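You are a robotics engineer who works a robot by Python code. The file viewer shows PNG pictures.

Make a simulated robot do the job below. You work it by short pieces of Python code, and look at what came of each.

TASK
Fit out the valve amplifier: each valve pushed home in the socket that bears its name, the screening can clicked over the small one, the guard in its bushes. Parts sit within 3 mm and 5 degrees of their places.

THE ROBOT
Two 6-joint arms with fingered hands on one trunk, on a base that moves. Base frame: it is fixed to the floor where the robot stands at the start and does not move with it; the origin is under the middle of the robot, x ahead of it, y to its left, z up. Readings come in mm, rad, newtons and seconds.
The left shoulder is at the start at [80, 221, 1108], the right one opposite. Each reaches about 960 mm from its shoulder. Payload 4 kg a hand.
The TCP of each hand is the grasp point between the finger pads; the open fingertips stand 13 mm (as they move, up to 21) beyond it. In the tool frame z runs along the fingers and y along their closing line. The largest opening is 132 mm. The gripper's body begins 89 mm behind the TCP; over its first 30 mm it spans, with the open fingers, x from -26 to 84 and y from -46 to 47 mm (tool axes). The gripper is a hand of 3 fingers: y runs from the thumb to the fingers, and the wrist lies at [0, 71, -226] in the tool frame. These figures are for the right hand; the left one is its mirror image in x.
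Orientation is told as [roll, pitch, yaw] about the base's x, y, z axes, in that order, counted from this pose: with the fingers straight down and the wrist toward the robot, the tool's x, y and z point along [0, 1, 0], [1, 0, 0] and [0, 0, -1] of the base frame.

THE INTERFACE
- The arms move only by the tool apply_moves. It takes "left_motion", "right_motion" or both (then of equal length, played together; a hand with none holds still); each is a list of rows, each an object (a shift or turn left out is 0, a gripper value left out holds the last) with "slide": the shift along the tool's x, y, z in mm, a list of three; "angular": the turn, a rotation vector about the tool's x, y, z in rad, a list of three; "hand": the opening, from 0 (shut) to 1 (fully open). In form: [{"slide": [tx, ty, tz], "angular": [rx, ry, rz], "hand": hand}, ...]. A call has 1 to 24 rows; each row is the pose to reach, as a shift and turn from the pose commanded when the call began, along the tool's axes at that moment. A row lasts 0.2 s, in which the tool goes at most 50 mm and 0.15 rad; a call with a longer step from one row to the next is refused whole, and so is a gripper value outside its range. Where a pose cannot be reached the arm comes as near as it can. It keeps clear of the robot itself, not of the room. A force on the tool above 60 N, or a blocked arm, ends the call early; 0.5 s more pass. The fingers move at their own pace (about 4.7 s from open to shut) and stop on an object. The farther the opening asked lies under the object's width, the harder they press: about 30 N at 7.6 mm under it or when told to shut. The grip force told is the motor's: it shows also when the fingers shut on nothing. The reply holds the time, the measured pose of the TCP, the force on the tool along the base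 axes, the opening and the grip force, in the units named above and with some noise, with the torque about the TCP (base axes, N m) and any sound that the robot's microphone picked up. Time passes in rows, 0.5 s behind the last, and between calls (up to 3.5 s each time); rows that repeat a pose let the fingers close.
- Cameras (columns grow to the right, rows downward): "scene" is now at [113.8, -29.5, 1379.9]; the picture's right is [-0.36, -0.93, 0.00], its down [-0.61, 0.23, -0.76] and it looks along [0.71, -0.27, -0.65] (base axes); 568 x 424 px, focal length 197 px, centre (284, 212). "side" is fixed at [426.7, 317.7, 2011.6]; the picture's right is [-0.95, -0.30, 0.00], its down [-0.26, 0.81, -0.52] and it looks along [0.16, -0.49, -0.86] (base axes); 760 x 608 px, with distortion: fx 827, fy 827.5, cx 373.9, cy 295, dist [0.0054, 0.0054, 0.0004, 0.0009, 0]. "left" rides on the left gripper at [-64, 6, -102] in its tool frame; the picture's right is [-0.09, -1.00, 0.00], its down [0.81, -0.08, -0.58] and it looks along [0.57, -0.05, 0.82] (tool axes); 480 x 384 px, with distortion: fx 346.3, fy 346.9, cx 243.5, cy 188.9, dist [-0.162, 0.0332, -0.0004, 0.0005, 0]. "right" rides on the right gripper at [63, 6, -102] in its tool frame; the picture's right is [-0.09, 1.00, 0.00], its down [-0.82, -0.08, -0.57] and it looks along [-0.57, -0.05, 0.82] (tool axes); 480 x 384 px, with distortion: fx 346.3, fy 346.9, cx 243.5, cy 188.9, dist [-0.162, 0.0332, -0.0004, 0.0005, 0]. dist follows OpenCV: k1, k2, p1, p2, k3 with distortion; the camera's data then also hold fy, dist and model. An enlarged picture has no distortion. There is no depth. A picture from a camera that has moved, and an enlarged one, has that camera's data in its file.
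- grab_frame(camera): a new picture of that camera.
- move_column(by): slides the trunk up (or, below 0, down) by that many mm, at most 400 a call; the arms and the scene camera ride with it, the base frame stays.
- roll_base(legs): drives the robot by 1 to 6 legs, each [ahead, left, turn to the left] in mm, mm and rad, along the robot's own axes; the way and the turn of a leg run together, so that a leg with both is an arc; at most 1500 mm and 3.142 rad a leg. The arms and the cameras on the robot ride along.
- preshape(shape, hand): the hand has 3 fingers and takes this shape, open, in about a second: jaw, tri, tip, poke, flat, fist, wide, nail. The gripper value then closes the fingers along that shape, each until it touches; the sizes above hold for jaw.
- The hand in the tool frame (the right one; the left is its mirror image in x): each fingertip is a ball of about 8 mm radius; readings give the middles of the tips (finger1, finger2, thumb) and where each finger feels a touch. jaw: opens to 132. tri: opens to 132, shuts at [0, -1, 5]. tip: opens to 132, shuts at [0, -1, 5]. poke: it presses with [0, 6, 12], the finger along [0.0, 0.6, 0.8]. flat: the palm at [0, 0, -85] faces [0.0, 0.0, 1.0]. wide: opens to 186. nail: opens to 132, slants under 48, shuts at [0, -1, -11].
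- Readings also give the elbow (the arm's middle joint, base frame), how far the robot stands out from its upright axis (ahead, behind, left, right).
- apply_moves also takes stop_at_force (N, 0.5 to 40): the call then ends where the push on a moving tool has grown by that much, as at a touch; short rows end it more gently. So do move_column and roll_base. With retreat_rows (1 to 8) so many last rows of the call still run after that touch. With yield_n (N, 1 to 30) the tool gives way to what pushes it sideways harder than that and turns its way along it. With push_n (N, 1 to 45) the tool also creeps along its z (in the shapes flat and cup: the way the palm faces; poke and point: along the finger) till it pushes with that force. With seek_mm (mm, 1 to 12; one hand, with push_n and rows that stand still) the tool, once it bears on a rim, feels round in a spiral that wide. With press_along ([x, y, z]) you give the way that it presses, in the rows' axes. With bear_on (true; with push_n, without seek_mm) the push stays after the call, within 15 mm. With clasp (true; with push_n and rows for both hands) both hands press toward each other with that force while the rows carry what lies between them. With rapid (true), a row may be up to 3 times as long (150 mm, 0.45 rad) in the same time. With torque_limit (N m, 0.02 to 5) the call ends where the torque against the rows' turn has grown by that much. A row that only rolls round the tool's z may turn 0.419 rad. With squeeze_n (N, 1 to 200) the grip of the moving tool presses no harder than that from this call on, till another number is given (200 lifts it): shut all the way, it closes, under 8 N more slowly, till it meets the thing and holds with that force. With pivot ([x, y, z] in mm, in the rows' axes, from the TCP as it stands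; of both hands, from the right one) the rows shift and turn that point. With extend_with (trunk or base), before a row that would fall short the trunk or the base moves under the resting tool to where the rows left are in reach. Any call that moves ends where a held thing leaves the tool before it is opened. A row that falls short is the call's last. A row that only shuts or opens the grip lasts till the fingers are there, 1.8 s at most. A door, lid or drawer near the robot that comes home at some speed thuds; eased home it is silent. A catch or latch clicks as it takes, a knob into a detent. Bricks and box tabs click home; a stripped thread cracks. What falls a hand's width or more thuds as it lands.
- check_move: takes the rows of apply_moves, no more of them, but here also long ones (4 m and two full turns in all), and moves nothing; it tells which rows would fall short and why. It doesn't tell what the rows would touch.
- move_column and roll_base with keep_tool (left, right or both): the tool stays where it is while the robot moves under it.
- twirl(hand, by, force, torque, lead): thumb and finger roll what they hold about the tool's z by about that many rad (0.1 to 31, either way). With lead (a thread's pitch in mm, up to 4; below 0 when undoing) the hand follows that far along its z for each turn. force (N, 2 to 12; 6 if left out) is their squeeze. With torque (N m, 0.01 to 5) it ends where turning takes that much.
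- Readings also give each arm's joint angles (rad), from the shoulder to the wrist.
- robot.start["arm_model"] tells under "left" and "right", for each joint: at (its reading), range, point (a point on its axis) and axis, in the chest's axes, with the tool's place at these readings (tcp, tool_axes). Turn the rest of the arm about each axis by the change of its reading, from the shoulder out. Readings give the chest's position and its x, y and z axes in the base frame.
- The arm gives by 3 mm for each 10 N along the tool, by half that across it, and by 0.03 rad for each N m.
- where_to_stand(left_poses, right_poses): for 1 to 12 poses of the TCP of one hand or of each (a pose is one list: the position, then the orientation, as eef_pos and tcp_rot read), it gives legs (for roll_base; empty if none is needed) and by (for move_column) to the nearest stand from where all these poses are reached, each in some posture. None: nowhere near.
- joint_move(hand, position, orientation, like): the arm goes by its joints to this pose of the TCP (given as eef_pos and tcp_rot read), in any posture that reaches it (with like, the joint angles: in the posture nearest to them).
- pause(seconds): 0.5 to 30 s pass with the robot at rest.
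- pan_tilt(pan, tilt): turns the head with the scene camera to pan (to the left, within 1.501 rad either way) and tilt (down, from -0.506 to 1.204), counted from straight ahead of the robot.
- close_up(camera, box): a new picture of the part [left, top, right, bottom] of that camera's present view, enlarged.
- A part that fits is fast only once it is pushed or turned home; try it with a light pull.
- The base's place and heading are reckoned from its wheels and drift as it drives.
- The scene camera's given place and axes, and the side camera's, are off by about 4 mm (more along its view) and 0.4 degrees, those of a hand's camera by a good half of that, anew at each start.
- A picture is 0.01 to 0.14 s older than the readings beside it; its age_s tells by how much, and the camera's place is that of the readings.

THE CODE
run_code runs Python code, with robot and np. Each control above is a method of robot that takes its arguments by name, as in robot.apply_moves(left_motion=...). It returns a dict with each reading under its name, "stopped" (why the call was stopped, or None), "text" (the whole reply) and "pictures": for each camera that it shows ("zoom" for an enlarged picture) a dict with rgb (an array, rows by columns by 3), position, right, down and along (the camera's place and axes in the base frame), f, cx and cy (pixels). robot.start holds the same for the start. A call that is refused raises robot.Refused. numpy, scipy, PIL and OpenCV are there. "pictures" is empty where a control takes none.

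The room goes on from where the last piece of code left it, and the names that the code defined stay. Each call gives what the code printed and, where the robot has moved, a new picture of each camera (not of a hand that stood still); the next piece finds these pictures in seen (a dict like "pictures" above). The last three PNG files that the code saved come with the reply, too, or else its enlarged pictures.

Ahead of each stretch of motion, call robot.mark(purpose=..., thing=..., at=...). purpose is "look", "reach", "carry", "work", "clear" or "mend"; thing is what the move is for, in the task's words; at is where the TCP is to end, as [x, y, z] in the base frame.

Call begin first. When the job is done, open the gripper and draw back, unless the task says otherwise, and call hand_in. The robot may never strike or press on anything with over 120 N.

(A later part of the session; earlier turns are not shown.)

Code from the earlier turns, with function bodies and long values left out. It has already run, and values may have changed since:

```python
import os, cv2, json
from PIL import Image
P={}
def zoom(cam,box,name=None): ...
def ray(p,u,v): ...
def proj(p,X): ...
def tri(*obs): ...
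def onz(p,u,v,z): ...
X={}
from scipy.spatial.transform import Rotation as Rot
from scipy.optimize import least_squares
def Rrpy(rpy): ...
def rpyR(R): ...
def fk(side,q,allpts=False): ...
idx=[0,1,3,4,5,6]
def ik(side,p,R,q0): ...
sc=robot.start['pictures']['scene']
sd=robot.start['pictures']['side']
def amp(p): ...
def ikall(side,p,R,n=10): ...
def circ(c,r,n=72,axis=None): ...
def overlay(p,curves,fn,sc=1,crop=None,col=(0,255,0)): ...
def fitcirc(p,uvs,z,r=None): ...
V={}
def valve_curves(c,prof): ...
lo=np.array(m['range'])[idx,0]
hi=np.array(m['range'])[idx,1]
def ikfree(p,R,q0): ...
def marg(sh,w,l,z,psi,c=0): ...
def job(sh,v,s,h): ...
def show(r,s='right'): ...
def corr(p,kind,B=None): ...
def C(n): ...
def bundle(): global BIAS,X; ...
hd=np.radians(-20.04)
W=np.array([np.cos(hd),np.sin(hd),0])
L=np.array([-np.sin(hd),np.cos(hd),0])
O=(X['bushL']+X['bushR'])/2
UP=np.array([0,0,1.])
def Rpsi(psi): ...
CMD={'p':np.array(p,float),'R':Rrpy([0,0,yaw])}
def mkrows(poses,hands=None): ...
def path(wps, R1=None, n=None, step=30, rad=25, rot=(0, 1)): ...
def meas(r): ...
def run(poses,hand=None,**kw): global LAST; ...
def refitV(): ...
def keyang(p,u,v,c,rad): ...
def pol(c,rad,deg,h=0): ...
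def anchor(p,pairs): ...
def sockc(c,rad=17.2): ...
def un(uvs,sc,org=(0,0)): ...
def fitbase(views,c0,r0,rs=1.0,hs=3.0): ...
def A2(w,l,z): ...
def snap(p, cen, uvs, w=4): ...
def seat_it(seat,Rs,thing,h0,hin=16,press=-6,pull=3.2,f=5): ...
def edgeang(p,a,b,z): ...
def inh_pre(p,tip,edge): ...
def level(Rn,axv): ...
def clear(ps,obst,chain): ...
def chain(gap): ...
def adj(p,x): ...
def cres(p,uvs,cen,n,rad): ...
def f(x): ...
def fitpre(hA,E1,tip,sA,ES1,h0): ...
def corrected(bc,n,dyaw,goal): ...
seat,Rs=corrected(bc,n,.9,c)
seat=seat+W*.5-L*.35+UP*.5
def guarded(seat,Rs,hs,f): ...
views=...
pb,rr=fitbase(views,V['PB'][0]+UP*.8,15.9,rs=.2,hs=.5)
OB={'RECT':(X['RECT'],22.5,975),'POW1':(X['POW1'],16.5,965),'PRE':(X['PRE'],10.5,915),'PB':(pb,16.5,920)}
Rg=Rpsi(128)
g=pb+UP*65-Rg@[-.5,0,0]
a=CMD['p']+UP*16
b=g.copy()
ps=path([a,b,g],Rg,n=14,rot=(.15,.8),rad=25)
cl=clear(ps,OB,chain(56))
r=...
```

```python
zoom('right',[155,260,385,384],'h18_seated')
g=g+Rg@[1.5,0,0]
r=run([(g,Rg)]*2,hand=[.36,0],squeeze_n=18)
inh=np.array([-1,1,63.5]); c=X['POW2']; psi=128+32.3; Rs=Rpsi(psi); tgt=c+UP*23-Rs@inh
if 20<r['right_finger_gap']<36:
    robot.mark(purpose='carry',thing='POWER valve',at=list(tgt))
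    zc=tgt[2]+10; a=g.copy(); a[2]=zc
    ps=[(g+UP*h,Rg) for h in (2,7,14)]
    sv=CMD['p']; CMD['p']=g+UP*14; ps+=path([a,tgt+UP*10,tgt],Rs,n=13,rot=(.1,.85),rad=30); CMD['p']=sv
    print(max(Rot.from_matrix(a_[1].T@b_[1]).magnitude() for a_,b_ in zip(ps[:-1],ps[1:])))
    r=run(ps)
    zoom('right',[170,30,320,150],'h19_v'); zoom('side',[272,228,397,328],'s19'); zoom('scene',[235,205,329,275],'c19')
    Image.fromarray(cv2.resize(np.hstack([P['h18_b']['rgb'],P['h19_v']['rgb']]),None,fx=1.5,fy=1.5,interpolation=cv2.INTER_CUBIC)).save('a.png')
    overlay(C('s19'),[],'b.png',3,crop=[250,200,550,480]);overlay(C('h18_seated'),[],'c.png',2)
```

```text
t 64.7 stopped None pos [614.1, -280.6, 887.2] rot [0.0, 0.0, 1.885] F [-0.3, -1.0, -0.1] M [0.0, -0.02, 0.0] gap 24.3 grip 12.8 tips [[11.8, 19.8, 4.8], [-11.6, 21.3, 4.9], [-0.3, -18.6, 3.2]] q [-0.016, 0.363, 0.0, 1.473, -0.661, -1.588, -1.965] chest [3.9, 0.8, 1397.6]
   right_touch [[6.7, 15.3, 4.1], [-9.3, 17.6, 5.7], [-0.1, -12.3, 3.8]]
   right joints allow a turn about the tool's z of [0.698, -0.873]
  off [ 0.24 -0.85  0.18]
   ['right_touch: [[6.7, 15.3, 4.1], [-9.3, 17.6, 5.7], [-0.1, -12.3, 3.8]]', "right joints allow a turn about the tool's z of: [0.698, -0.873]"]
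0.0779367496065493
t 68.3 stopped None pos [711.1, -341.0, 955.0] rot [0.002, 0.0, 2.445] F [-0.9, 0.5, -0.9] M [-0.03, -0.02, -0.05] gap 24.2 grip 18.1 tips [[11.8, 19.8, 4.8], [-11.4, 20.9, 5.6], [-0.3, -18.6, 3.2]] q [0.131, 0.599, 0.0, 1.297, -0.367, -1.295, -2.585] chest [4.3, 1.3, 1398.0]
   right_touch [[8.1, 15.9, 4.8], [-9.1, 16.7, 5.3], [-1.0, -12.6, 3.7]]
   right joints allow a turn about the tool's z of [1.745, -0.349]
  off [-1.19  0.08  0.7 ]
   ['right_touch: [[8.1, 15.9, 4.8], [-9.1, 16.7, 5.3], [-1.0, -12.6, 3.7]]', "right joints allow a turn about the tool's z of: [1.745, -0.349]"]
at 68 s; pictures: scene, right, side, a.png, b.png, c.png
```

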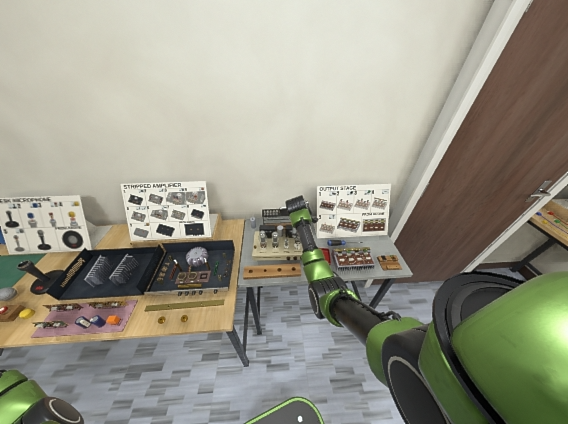

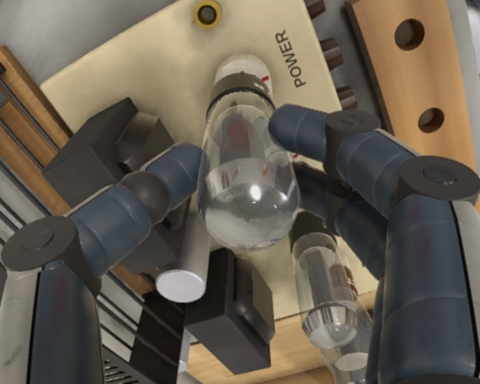

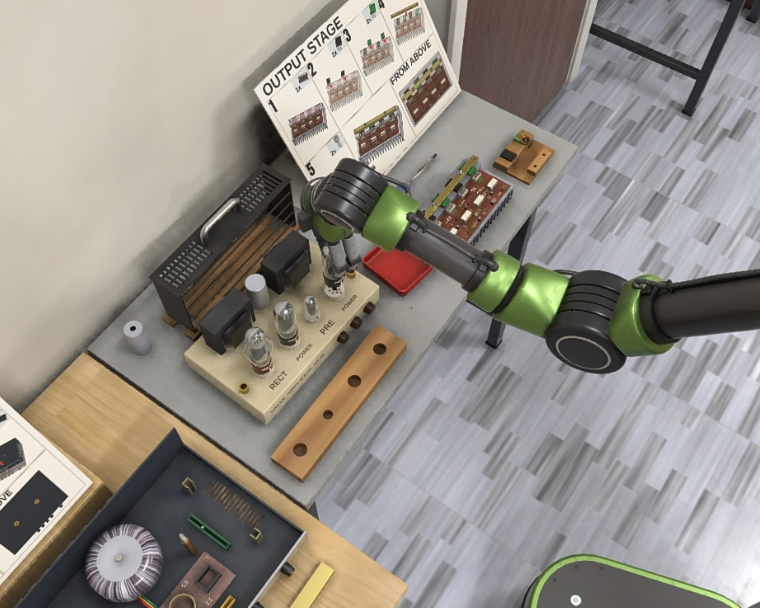

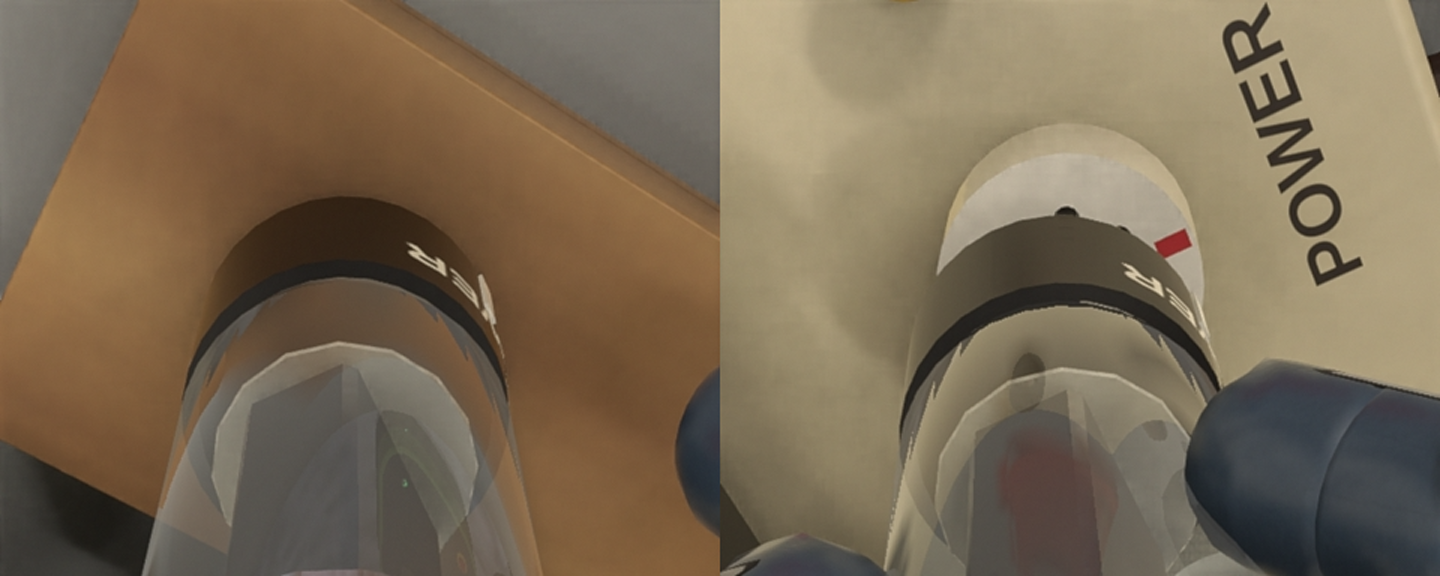

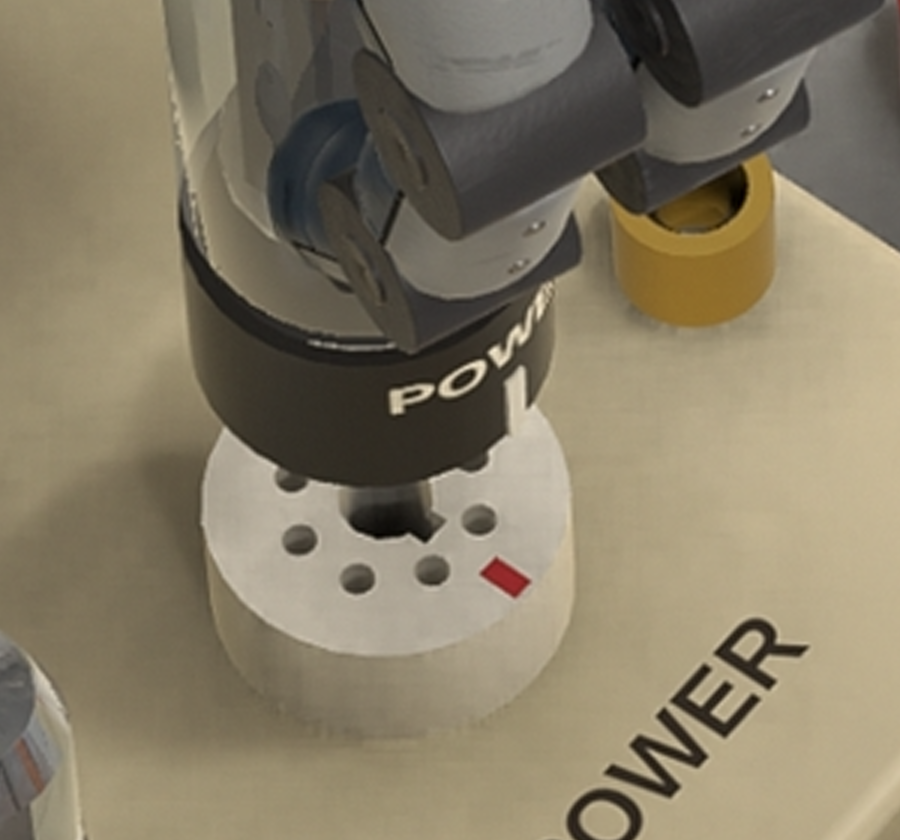

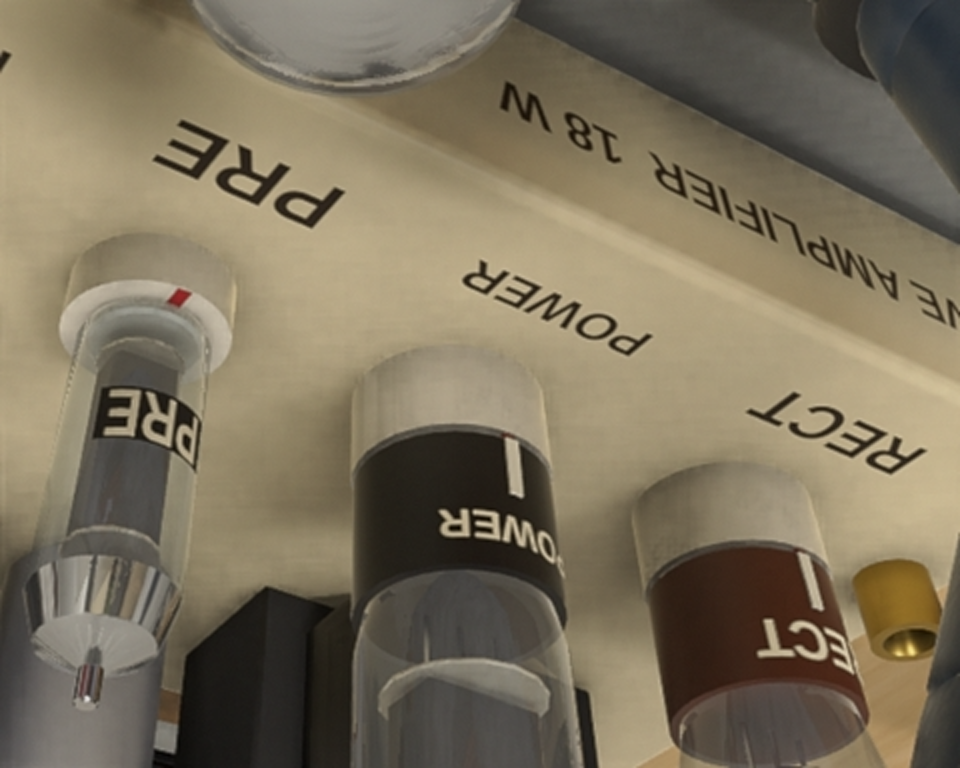

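```python
P['h19']=seen['right']; o_=(-480,0)
sA=anchor(C('s19'),list(zip([pol(c,8.75,a_) for a_ in (22.5,-22.5,-67.5,-112.5)]+[pol(c,13.6,0)],un([(479,520),(432,571),(358,579),(299,540),(505,578)],3,(250,200)))))
rim=snap(C('h19_v'),c,un([(1072,153),(1010,169),(965,208),(945,245),(1135,169),(1175,203)],1.5,o_))
def f(x):
    q=adj(C('h19_v'),np.r_[x,0,0,0]); return np.r_[x/1.,cres(q,rim,c,UP,16.4)/.1,proj(q,pol(c,13.6,0))[0]-un([(1173,244)],1.5,o_)[0]]
s=least_squares(f,np.zeros(3)); print(s.x,s.fun); hA=adj(C('h19_v'),np.r_[s.x,0,0,0])
b=c+UP*25
views=[(hA,snap(hA,b,un([(1092,218),(1015,225),(960,257),(1140,239),(985,238),(1040,218)],1.5,o_)),.15),(sA,snap(sA,b,un([(232,435),(260,458),(325,483),(445,472),(497,444),(207,395),(545,375)],3,(250,200)),w=2),.15)]
bc,br=fitbase(views,b,15.9,rs=.15); print(amp(bc)-amp(c),br)
print(keyang(sA,*un([(516,402)],3,(250,200))[0],bc,16.4))
zoom('right',[170,120,330,260],'h19_t'); q=C('h19_t'); q['position']=hA['position']
cur=valve_curves(bc,[(0,15.9),(24,16.3),(70,16.3),(82,16.3)])+[circ(bc+UP*82,16.3,axis=bc+UP*82-q['position'])]
overlay(q,cur,'a.png',2); overlay(sA,cur[:-1],'b.png',2,crop=[250,80,550,480])
```

```text
anchor [-0.12  0.1  -0.09] 0.3263934981818011
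[-0.34  1.27  0.56] [-0.34  1.27  0.56 -0.01  0.44 -0.55  0.09 -0.29 -0.43 -0.37  0.94]
res [ 0.46  0.26  0.34  0.   -0.17  0.76 -0.15 -0.    0.02 -0.09  0.15 -0.26
 -0.26  0.42 -0.29] sd [0.09 0.08 0.34 0.11]
[ 0.7  -1.09 25.79] 15.96829683638821
(-0.3, 4.4)
at 68 s; pictures: a.png, b.png
```

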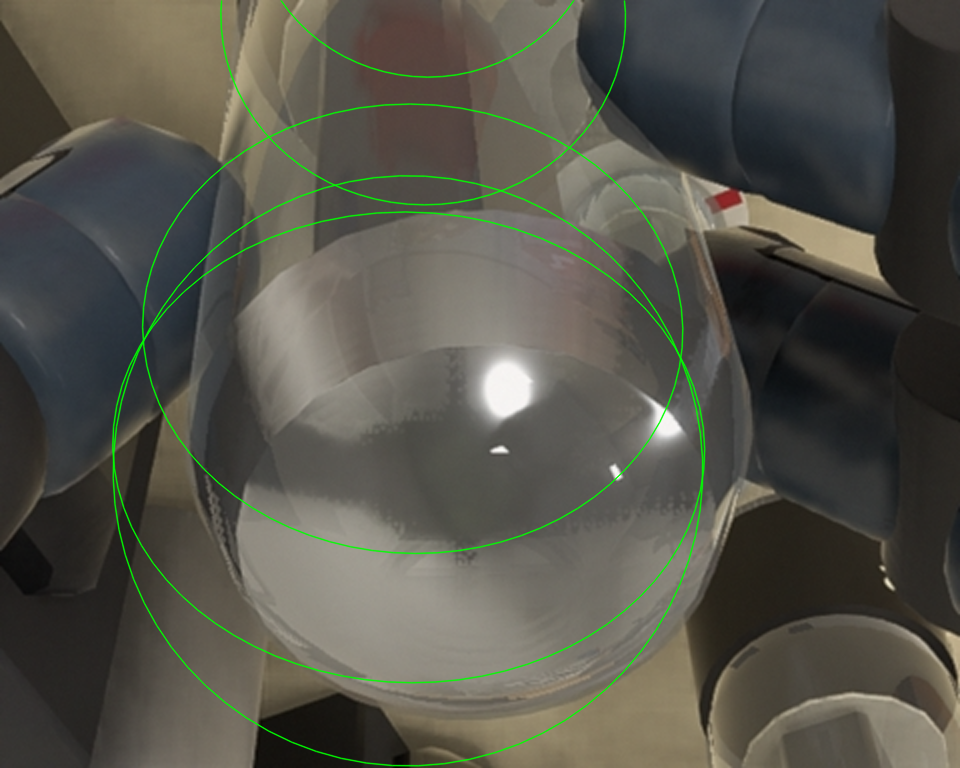

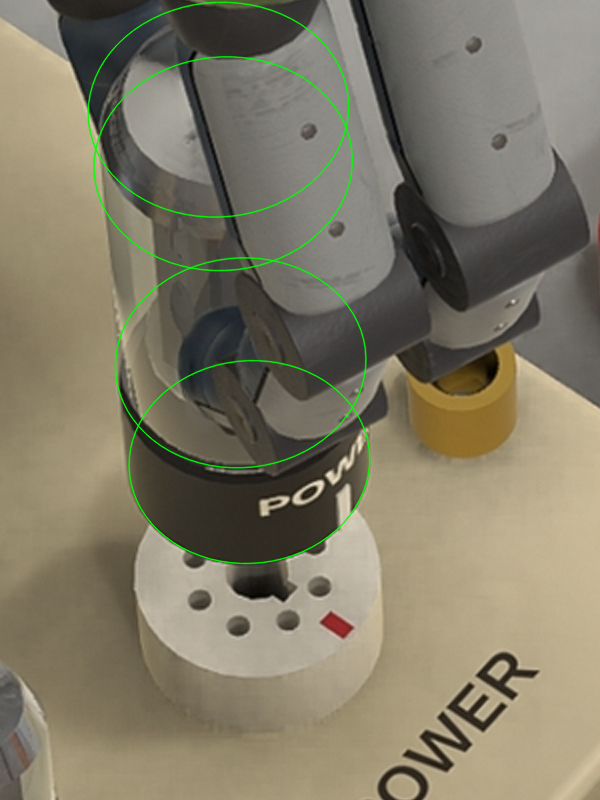

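```python
n=UP+np.radians(2.2)*Rs[:,1]; n/=np.linalg.norm(n)
R_old=Rs; p_old=CMD['p'].copy()
seat,Rs=corrected(bc,n,.3,c+.15*((bc-c)*[1,1,0]))
robot.mark(purpose='carry',thing='POWER valve',at=list(seat))
r=run(path([seat+UP*17],Rs,n=3))
r=guarded(seat,Rs,[14,12,10,8,6,4,2,0],6)
zoom('right',[170,30,320,150],'h20_v'); zoom('side',[272,228,397,328],'s20')
```

```text
t 69.2 stopped None pos [712.9, -341.0, 946.7] rot [-0.002, -0.04, 2.455] F [-0.6, 0.1, -0.8] M [-0.01, -0.01, 0.0] gap 24.2 grip 18.2 tips [[11.8, 19.8, 4.8], [-11.4, 20.9, 5.6], [-0.3, -18.6, 3.2]] q [0.14, 0.621, 0.0, 1.239, -0.337, -1.29, -2.594] chest [4.3, 1.3, 1398.0]
   right_touch [[7.9, 16.2, 4.5], [-9.3, 17.1, 5.0], [-0.8, -13.1, 3.9]]
   right joints allow a turn about the tool's z of [1.396, -0.349]
  off [-0.95  0.49  1.24]
   ['right_touch: [[7.9, 16.2, 4.5], [-9.3, 17.1, 5.0], [-0.8, -13.1, 3.9]]', "right joints allow a turn about the tool's z of: [1.396, -0.349]"]
t 71.1 stopped None pos [714.0, -341.2, 931.4] rot [-0.003, -0.038, 2.453] F [0.2, -0.3, 3.7] M [0.01, 0.06, 0.0] gap 25.1 grip 18.4 tips [[12.5, 18.3, 4.0], [-11.4, 20.9, 5.6], [-0.3, -18.6, 3.2]] q [0.141, 0.614, 0.0, 1.204, -0.34, -1.25, -2.58] chest [3.9, 0.6, 1398.0]
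   right_touch [[8.2, 16.1, 3.9], [-8.9, 17.4, 5.1], [0.0, -13.4, 3.9]]
   right joints allow a turn about the tool's z of [1.396, -0.349]
   heard snap
  off [0.15 0.29 2.94]
   ['right_touch: [[8.2, 16.1, 3.9], [-8.9, 17.4, 5.1], [0.0, -13.4, 3.9]]', "right joints allow a turn about the tool's z of: [1.396, -0.349]", 'heard: snap']
height [0.15 0.29 2.94]
at 71 s; pictures: scene, right, side, 114_zoom.png, 115_zoom.png
```

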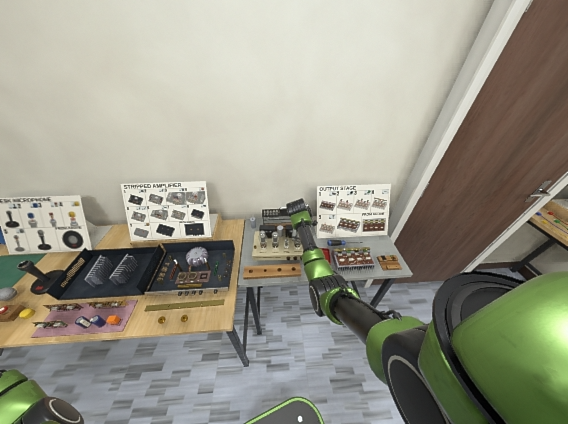

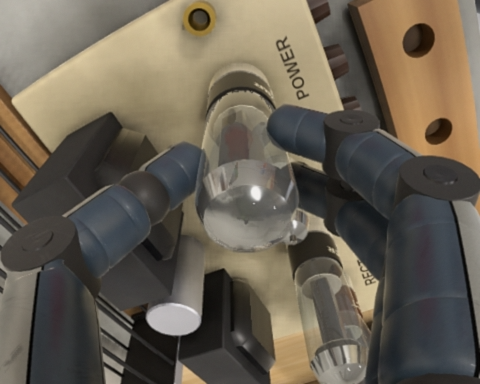

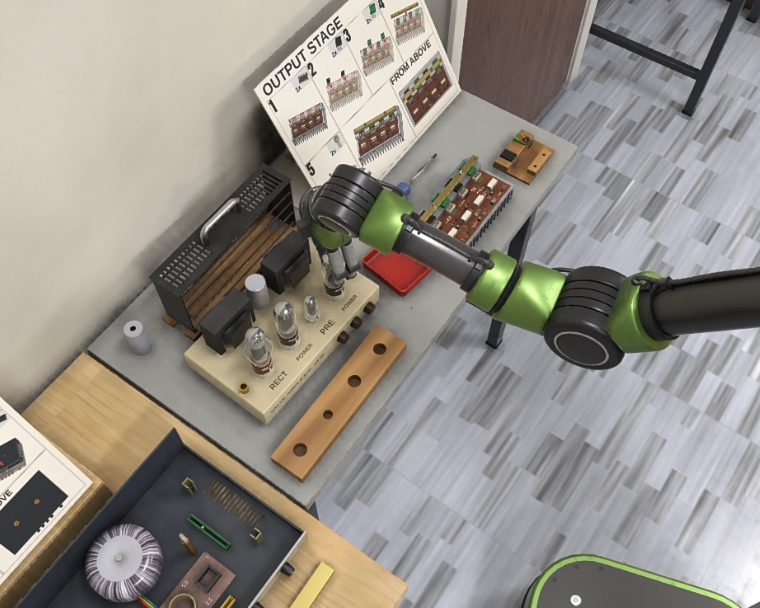

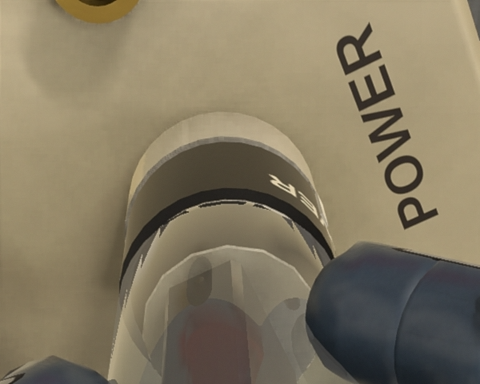

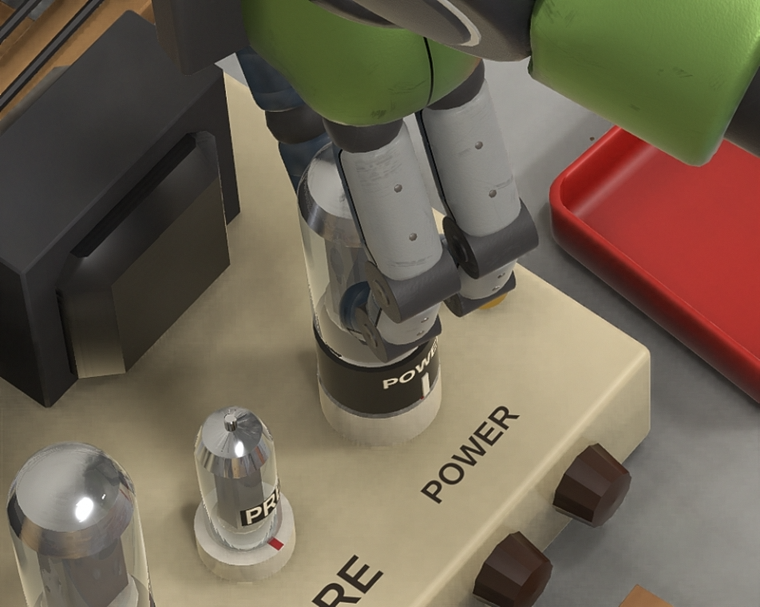

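```python
seat=seat+UP*2
robot.mark(purpose='work',thing='POWER valve',at=list(seat))
r=run([(seat+UP*h,Rs) for h in [-3.5,-5]]); print('height',meas(r)[0]-seat)
r=run([(seat+UP*h,Rs) for h in [-1.5,1.5,2.8]]); print('height',meas(r)[0]-seat)
zoom('right',[170,30,320,150],'h21_v'); zoom('side',[75,285,200,385],'s_can'); zoom('side',[130,150,320,350],'s_guard')
```

```text
t 72.1 stopped None pos [713.2, -342.0, 929.7] rot [-0.003, -0.038, 2.455] F [-3.0, -0.4, 7.8] M [0.02, -0.01, 0.0] gap 25.5 grip 17.7 tips [[12.3, 20.2, 3.9], [-12.1, 21.6, 4.7], [-0.1, -18.0, 2.9]] q [0.141, 0.616, 0.0, 1.197, -0.34, -1.244, -2.578] chest [3.5, 2.0, 1397.9]
   right_touch [[8.6, 15.5, 3.4], [-8.9, 16.2, 5.2], [-1.3, -12.4, 3.4]]
   right joints allow a turn about the tool's z of [1.396, -0.349]
  off [-0.65 -0.51  4.24]
   ['right_touch: [[8.6, 15.5, 3.4], [-8.9, 16.2, 5.2], [-1.3, -12.4, 3.4]]', "right joints allow a turn about the tool's z of: [1.396, -0.349]"]
height [-0.65 -0.51 -0.76]
t 73.0 stopped None pos [713.1, -341.4, 931.2] rot [-0.002, -0.038, 2.455] F [-1.6, 0.1, -5.4] M [-0.08, -0.09, 0.03] gap 24.1 grip 17.8 tips [[12.2, 19.5, 5.2], [-12.3, 20.6, 4.5], [0.3, -19.0, 3.7]] q [0.141, 0.611, 0.0, 1.215, -0.34, -1.255, -2.581] chest [5.2, 0.1, 1397.7]
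   right_touch [[7.9, 16.0, 3.2], [-8.9, 16.6, 4.6], [-0.8, -12.6, 3.6]]
   right joints allow a turn about the tool's z of [1.396, -0.349]
  off [-0.75  0.09 -2.06]
   ['right_touch: [[7.9, 16.0, 3.2], [-8.9, 16.6, 4.6], [-0.8, -12.6, 3.6]]', "right joints allow a turn about the tool's z of: [1.396, -0.349]"]
height [-0.75  0.09  0.74]
at 73 s; pictures: scene, side, 119_zoom.png, 120_zoom.png, 121_zoom.png
```

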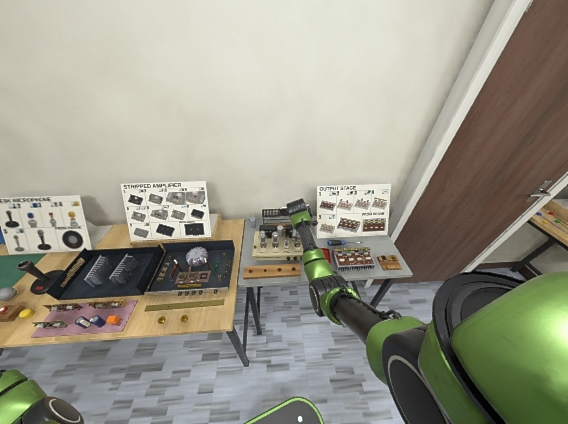

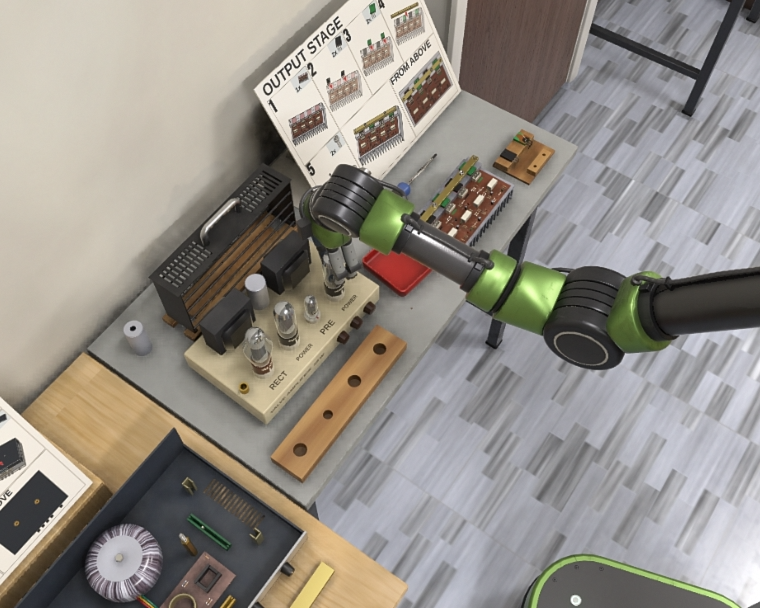

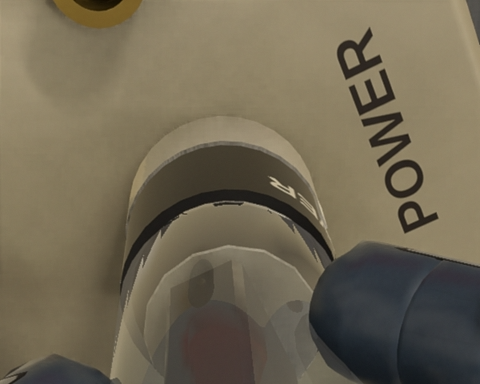

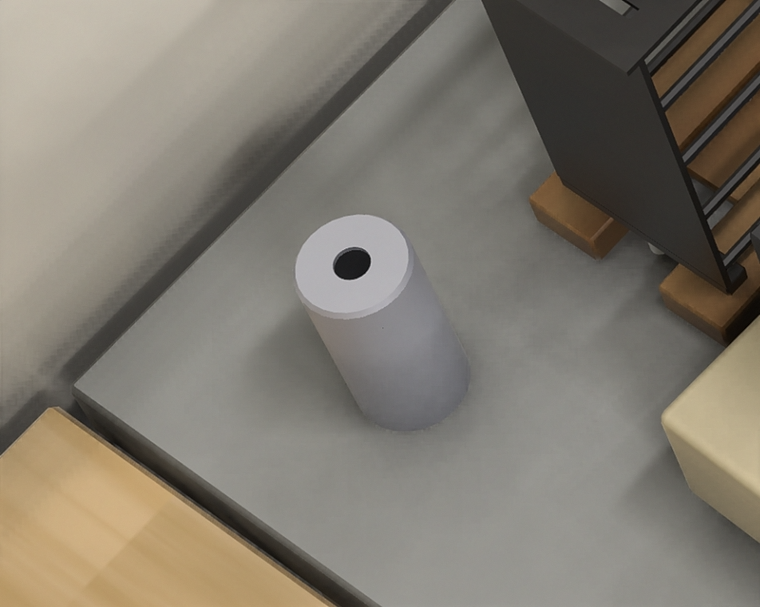

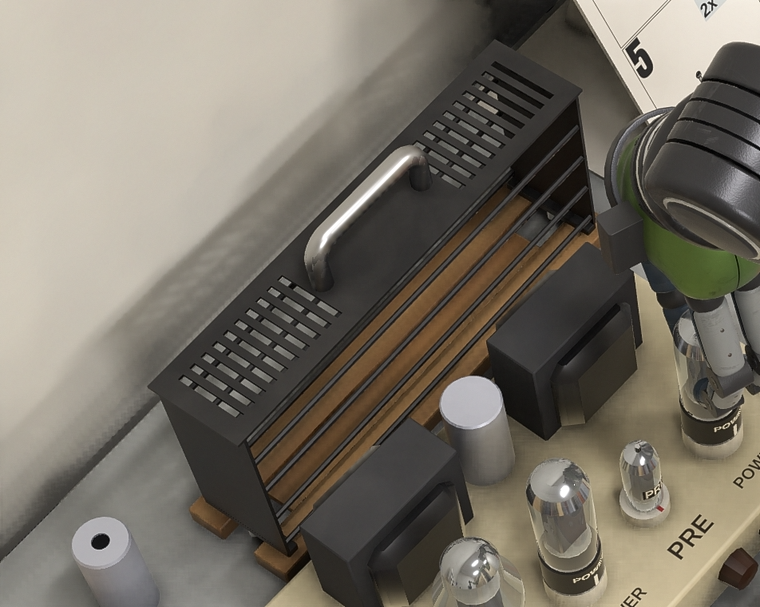

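```python
cc,cr=fitcirc(C('s_can'),[(296,268),(310,305),(350,319),(395,300),(414,262)],X['can'][2]-1.5); print('can top',amp(cc),cr)
for z in (798,800,802): cb,cr=fitcirc(C('s_can'),[(365,412),(385,427),(412,430),(448,417),(469,380)],z); print('can foot',amp(cb),cr)
print('table back',amp(onz(C('s_can'),75,388,800)),amp(onz(C('s_can'),455,2,800)))
P['c0']=sc; P['s0']=sd
zoom('scene',[215,265,345,375],'c_legs'); zoom('side',[510,520,760,608],'s_base')
hc={'position':np.array([63,6,-102.]),'right':np.array([-.0927,.9957,0]),'down':np.array([-.814,-.076,-.576]),'along':np.array([-.5735,-.054,.8174]),'f':346.3,'fy':346.9,'cx':243.5,'cy':188.9,'dist':[-0.162,0.0332,-0.0004,0.0005,0]}
def onx(u,v,x): o,d=ray(hc,u,v); return o+d*(x-o[0])/d[0]
print('thumb knuckle gap12',onx(57,233,10),onx(22,245,10),'gap25',onx(30,240,10),'gap50',onx(10,245,10))
print('finger knuckles gap12',onx(340,121,22),onx(426,172,22),'gap50',onx(392,121,22),onx(480,174,22))
gc=np.array([amp(onz(C(n_),u,v,937.3)) for n_,u,v in [('s_guardL',415,254),('s_guardL',234,136),('s_guardR',618,149),('s_guardR',441,48)]]); print(gc,gc.mean(0))
print('board',amp(tri((C('s0'),256,88),(corr(seen['scene'],'c'),318,186))[0]),amp(onz(C('s0'),336,228,800)))
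```

```text
can top [205.96 164.4  867.17] 15.336512565351027
can foot [209.05 163.46 798.  ] 15.0917121671216
can foot [207.9 163.9 800. ] 15.066853066625766
can foot [206.75 164.34 802.  ] 15.04199396573652
table back [280.06 221.66 800.  ] [287.56  70.71 800.  ]
thumb knuckle gap12 [ 10.   -47.   -39.75] [ 10.   -55.46 -43.73] gap25 [ 10.   -53.98 -41.96] gap50 [ 10.   -59.29 -43.56]
finger knuckles gap12 [ 22.    28.85 -14.64] [ 22.    41.14 -42.48] gap50 [ 22.    42.88 -16.78] [ 22.    52.6  -44.74]
[[ 149.94  100.04  937.3 ]
 [ 211.59  102.92  937.3 ]
 [ 161.75 -179.05  937.3 ]
 [ 224.47 -176.49  937.3 ]] [186.94 -38.14 937.3 ]
board [ 246.64 -210.19 1071.18] [ 108.33 -220.57  800.  ]
at 73 s; pictures: 123_zoom.png, 124_zoom.png
```

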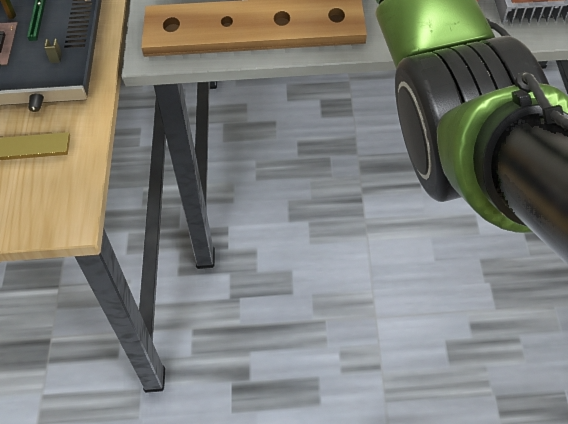

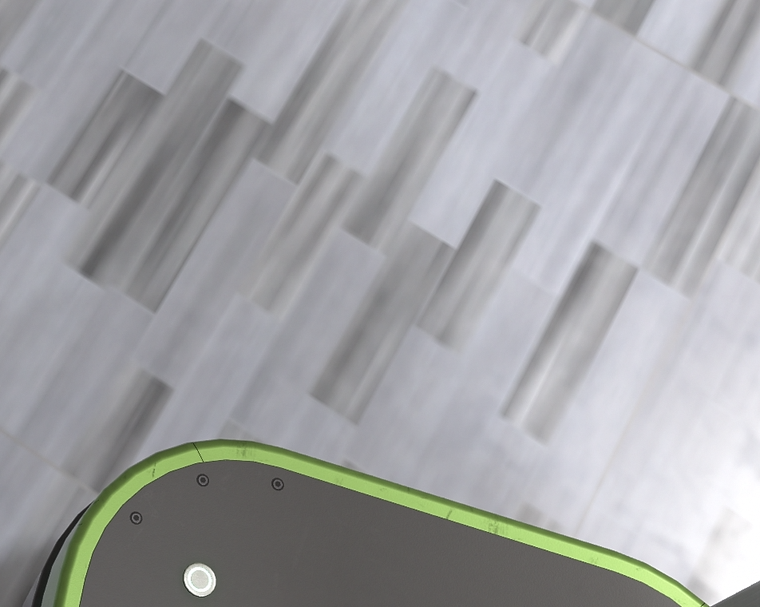

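```python
print('legs',amp(onz(C('c_legs'),164,391,0)),amp(onz(C('c_legs'),214,267,0)),'wood corner',amp(onz(C('c_legs'),101,247,795)))
print('centre',amp([0,0,0]),'shoulder',amp([80,-221,0]))
res=[]
for ws in range(-440,-299,20):
  for ls in range(-300,-159,20):
    b1=max((round(min(marg((ws,ls,cz),206,164,860,p1),marg((ws,ls,cz),206,164,1012,p1),marg((ws,ls,cz),0,-31,1005,p2),marg((ws,ls,cz),0,-31,912,p2)),2),cz,p1,p2) for cz in range(1300,1481,20) for p1 in (160,175) for p2 in (165,180))
    b2=max((round(min(marg((ws,ls,cz),187,-38,972,182.4),marg((ws,ls,cz),187,-38,1150,182.4),marg((ws,ls,cz),0,0,1150,180),marg((ws,ls,cz),0,0,1020,180)),2),cz) for cz in range(1400,1581,30))
    res.append((min(b1[0],b2[0]),ws,ls,b1,b2))
for ws in range(-440,-299,20): print(sorted([r_ for r_ in res if r_[1]==ws],reverse=True)[:2])
```

```text
legs [-329.52  223.89    0.  ] [-136.09  148.29    0.  ] wood corner [-366.8   195.61  795.  ]
centre [-784.93  -12.85    0.  ] shoulder [-634.04 -193.06    0.  ]
[(0.05, -440, -180, (0.08, 1300, 175, 165), (0.05, 1550)), (0.02, -440, -160, (0.2, 1360, 175, 165), (0.02, 1550))]
[(0.09, -420, -200, (0.15, 1340, 175, 165), (0.09, 1550)), (0.05, -420, -180, (0.26, 1380, 175, 165), (0.05, 1550))]
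[(0.12, -400, -220, (0.2, 1380, 175, 180), (0.12, 1550)), (0.09, -400, -200, (0.23, 1380, 175, 165), (0.09, 1550))]
[(0.16, -380, -240, (0.24, 1380, 175, 180), (0.16, 1550)), (0.13, -380, -220, (0.25, 1400, 175, 180), (0.13, 1550))]
[(0.2, -360, -260, (0.24, 1380, 175, 180), (0.2, 1550)), (0.16, -360, -240, (0.27, 1400, 175, 180), (0.16, 1550))]
[(0.23, -340, -280, (0.23, 1380, 175, 180), (0.24, 1550)), (0.2, -340, -260, (0.29, 1400, 175, 180), (0.2, 1550))]
[(0.24, -320, -280, (0.26, 1400, 175, 180), (0.24, 1550)), (0.21, -320, -260, (0.3, 1420, 175, 180), (0.21, 1550))]
[(0.24, -300, -280, (0.28, 1420, 175, 180), (0.24, 1550)), (0.23, -300, -300, (0.23, 1400, 175, 180), (0.24, 1550))]
at 73 s; pictures: none, as the robot has not moved
```

```python
up=seat+UP*88-W*35
robot.mark(purpose='clear',thing='POWER valve',at=list(up))
ps=[(seat+UP*.6,Rs)]*3; sv=CMD['p']; CMD['p']=seat+UP*.6; ps+=path([seat+UP*75,up],Rpsi(152),n=7,rad=20,rot=(.4,1)); CMD['p']=sv
r=run(ps,hand=50/132)
th=np.radians(20); sh_goal=A2(-352,-250,0); cen=sh_goal-Rot.from_euler('z',th).apply([80,-221,0]); xy=np.array(r['robot x, y, heading'])
dlt=cen-np.r_[xy[:2],0]; leg=Rot.from_euler('z',-xy[2]-th/2).apply(dlt)/np.sinc(th/2/np.pi); 
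end=cen+Rot.from_euler('z',th).apply(up-np.r_[xy[:2],0]); print(leg,amp(cen),amp(end))
robot.mark(purpose='reach',thing='screening can',at=list(end))
r=robot.roll_base(legs=[[float(leg[0]),float(leg[1]),float(th)]]); LAST=r; print(r['text'])
CMD['p'],CMD['R']=meas(r); print(amp(CMD['p']))
```

```text
t 75.5 stopped None pos [680.1, -329.8, 1018.6] rot [0.0, -0.001, 2.302] F [-0.8, 0.1, 0.2] M [0.05, -0.03, 0.03] gap 50.4 grip 0.0 tips [[12.0, 33.2, 5.2], [-12.1, 32.7, 4.8], [0.6, -34.4, 3.5]] q [0.103, 0.583, 0.0, 1.517, -0.445, -1.543, -2.524] chest [4.7, 1.4, 1398.3]
   right joints allow a turn about the tool's z of [1.047, -0.524]
  off [-0.86 -0.31  0.14]
   ["right joints allow a turn about the tool's z of: [1.047, -0.524]"]
[ 138.8  -222.86    0.  ] [-555.42 -132.27    0.  ] [ 180.1    51.23 1018.46]
time: 78.1
left_eef_pos: [428.0, 636.8, 1008.4]
left_tcp_rot: [0.374, -0.341, 0.297]
left_contact_force: [0.3, 0.2, -0.3]
left_moment: [0.01, -0.04, -0.03]
left_finger_gap: 132.0
left_grip_force: 0.1
left_shape: jaw
left_fingertips: [[-11.7, 73.8, 5.2], [11.4, 74.1, 4.9], [1.0, -75.3, 4.0]]
left_joint angles: [0.717, 0.649, 0.0, 1.358, -0.531, -2.016, -0.824]
left_elbow: [292.3, 267.7, 1122.1]
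right_eef_pos: [926.8, -259.8, 1019.2]
right_tcp_rot: [0.003, 0.0, 2.67]
right_contact_force: [0.9, -0.3, 0.0]
right_moment: [-0.04, 0.03, 0.01]
right_finger_gap: 50.4
right_grip_force: 0.0
right_shape: jaw
right_fingertips: [[12.0, 33.2, 5.2], [-12.1, 32.7, 4.8], [0.6, -34.4, 3.5]]
right_joint angles: [0.103, 0.585, 0.0, 1.517, -0.443, -1.545, -2.525]
right_elbow: [556.6, -313.1, 1107.9]
trunk travel left (down, up): [-650.0, 190.0]
robot x, y, heading: [173.9, -194.2, 0.364]
stands out: [736.0, 290.0, 706.0, 391.0]
chest position: [176.0, -192.4, 1398.5]
chest axes: [[0.935, 0.3546, -0.0027], [-0.3546, 0.935, -0.0013], [0.0021, 0.0022, 1.0]]
head pan, tilt: [-0.368, 0.707]
[ 174.79   60.67 1019.2 ]
at 78 s; pictures: scene, right, left, side
```

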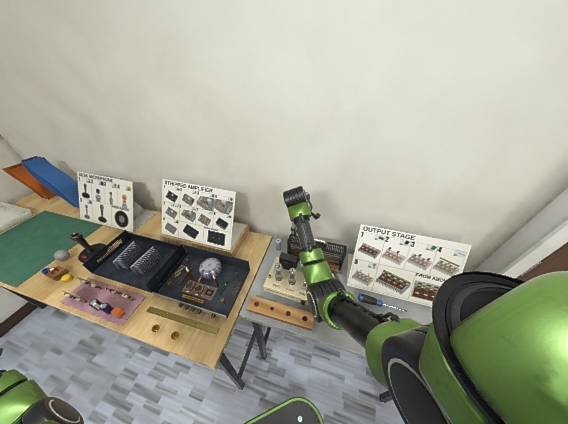

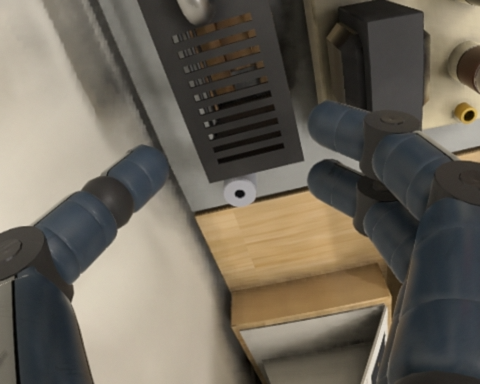

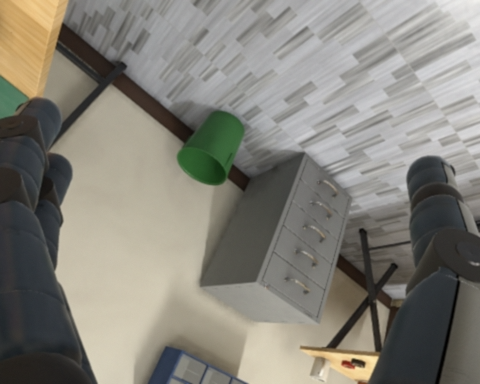

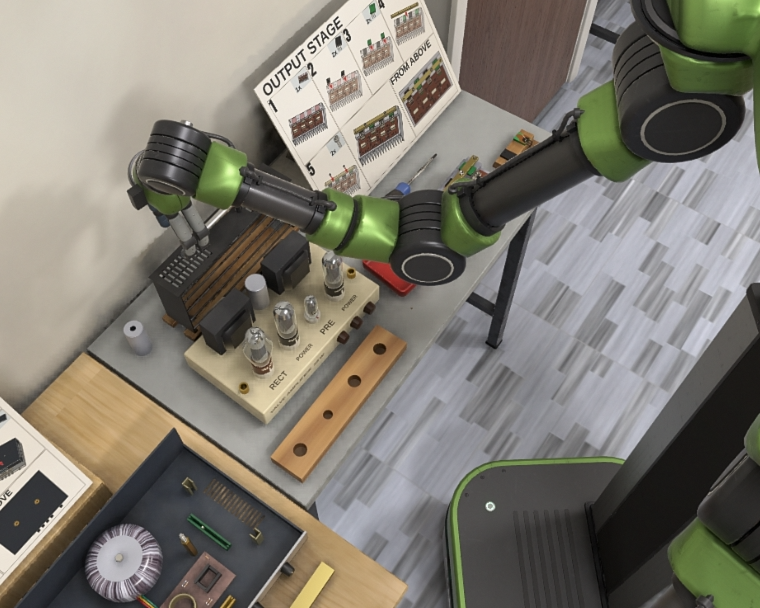

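```python
zoom('right',[190,120,315,220],'h22_a'); zoom('right',[400,75,480,139],'h22_b'); zoom('scene',[235,230,355,332],'c22')
cur=[X[k] for k in X]
overlay(C('h22_a'),cur,'a.png',2); overlay(C('h22_b'),cur,'b.png',1); overlay(C('c22'),cur,'c.png',2)
```

```text
at 78 s; pictures: a.png, b.png, c.png
```

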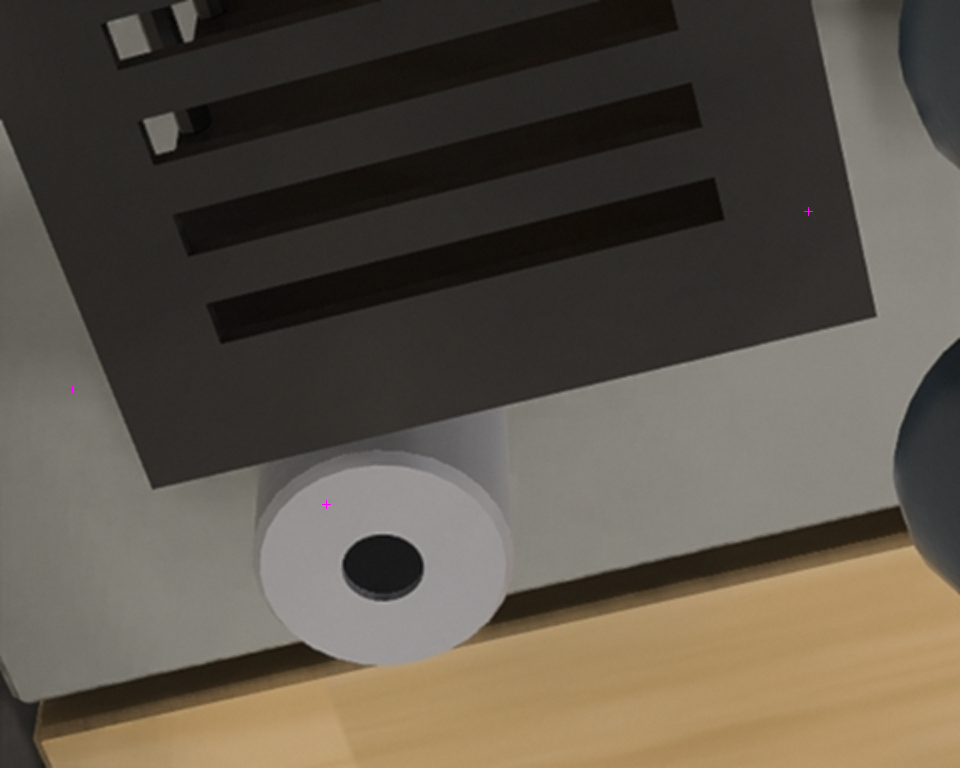

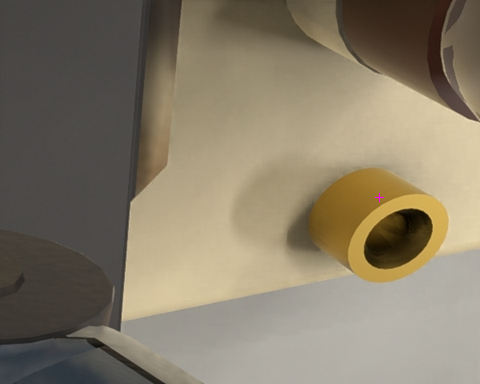

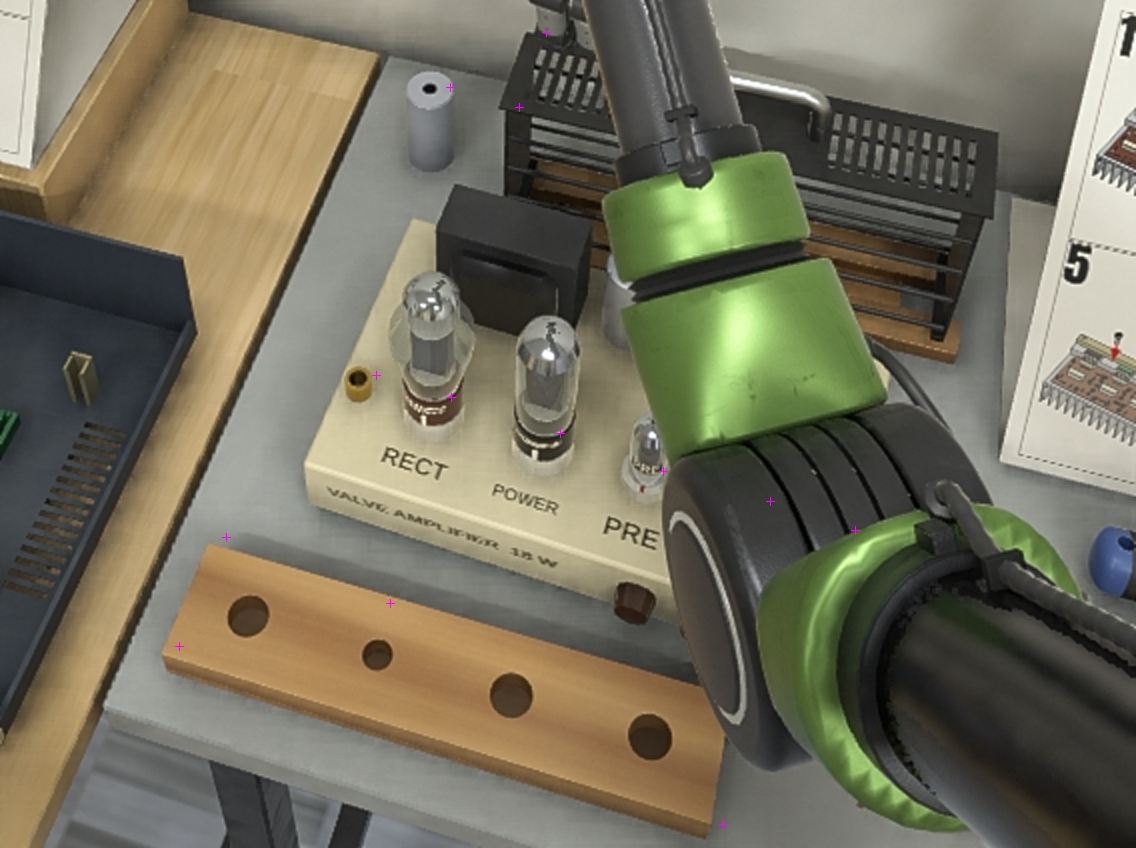

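```python
X['gFR']=onz(C('s_guardR'),618,149,937.3); X['gBR']=onz(C('s_guardR'),441,48,937.3)
ob2=[('h22_a','can',un([(383.5,567.5)],2)[0]),('h22_a','gBL',un([(152,489)],2)[0]),('h22_a','gFL',un([(877,316)],2)[0]),('h22_b','bushL',(399,239)),
 ('c22','can',un([(430,88)],2)[0]),('c22','gFL',un([(500,107)],2)[0]),('c22','gBL',un([(526,33)],2)[0]),('c22','bushL',un([(358,377)],2)[0]),('c22','rackBL',un([(209,544)],2)[0]),('c22','rackFL',un([(163,654)],2)[0]),('c22','gFR',un([(992,216)],2)[0]),('c22','gBR',un([(998,132)],2)[0])]
def Tm(x,Q): return Rot.from_euler('z',x[2]).apply(Q-O)+O+[x[0],x[1],0]
def f(x):
    res=[x[3:6]/1.5]
    for n_,k,uv in ob2:
        q=C(n_); Q=Tm(x,X[k])
        if n_[0]=='c': q['position']=q['position']+x[3:6]
        res.append((proj(q,Q)[0]-uv)*((Q-q['position'])@q['along'])/q['f']/(.5 if n_[0]=='h' else .8))
    return np.concatenate(res)
s=least_squares(f,np.zeros(6)); print(s.x[:2],np.degrees(s.x[2]),s.x[3:],s.fun)
DR=s.x[:3].copy(); O_old=O.copy(); RD=Rot.from_euler('z',DR[2]).as_matrix()
def Tn(Q): return RD@(np.array(Q)-O_old)+O_old+[DR[0],DR[1],0]
X_old=dict(X); X={k:Tn(v) for k,v in X.items()}; O=Tn(O); hd+=DR[2]; W=RD@W; L=RD@L
OLD=set(P)-{'h22_a','h22_b','c22'}
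def C(n):
    q=corr(P[n],n[0])
    if n[0]=='s' or n in OLD:
        q['position']=Tn(q['position'])
        for k in ('right','down','along'): q[k]=RD@q[k]
    return q
can,e=tri((C('h22_a'),*ob2[0][2]),(C('s_can'),352,263),(C('c22'),*ob2[4][2])); print(amp(can),e,amp(X['can']))
print('TCP',amp(CMD['p']),'wall side: table corner',amp(onz(C('h22_a'),*un([(25,700)],2)[0],800)))
def chest(r): return np.array(r['chest position']),np.array(r['chest axes']).T
def margins(ps,r,dz=0):
    cp,cR=chest(r); q=np.array(r['right_joint angles'])[idx]; out=[]
    for p_,R_ in ps:
        q,e=ikfree(cR.T@(p_-cp-UP*dz),cR.T@R_,q); mm=np.minimum(q-lo,hi-q); out.append((round(float(mm.min()),2),int(mm.argmin())) if e<1e-2 else (-9,0))
    return out
for psi in (160,165,170,175,180): print(psi,margins([(can+UP*100,Rpsi(psi)),(can+UP*40,Rpsi(psi)),(can-UP*8,Rpsi(psi))],LAST))
```

```text
[0.62 8.06] 0.9197829304867318 [ 0.61 -0.67 -0.74] [ 0.41 -0.44 -0.49  0.83  1.08  0.37  0.35 -0.94 -0.66 -0.06 -0.72 -0.19
  0.04 -0.63  0.23 -0.41 -0.92  0.4   0.57  0.39 -0.99  0.41 -0.68  0.24
  1.68  0.03  0.13]
[206.87 164.59 868.13] [0.3872481962195792, 0.3096648225527878, 0.6341330506688246] [206.56 164.48 868.67]
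TCP [ 177.79   50.04 1019.2 ] wall side: table corner [279.79 224.11 800.  ]
160 [(0.66, 4), (0.48, 2), (-9, 0)]
165 [(0.69, 4), (0.56, 2), (-9, 0)]
170 [(0.73, 4), (0.62, 2), (0.18, 2)]
175 [(0.7, 5), (0.67, 2), (0.34, 2)]
180 [(0.61, 5), (0.7, 5), (0.44, 2)]
at 78 s; pictures: none, as the robot has not moved
```

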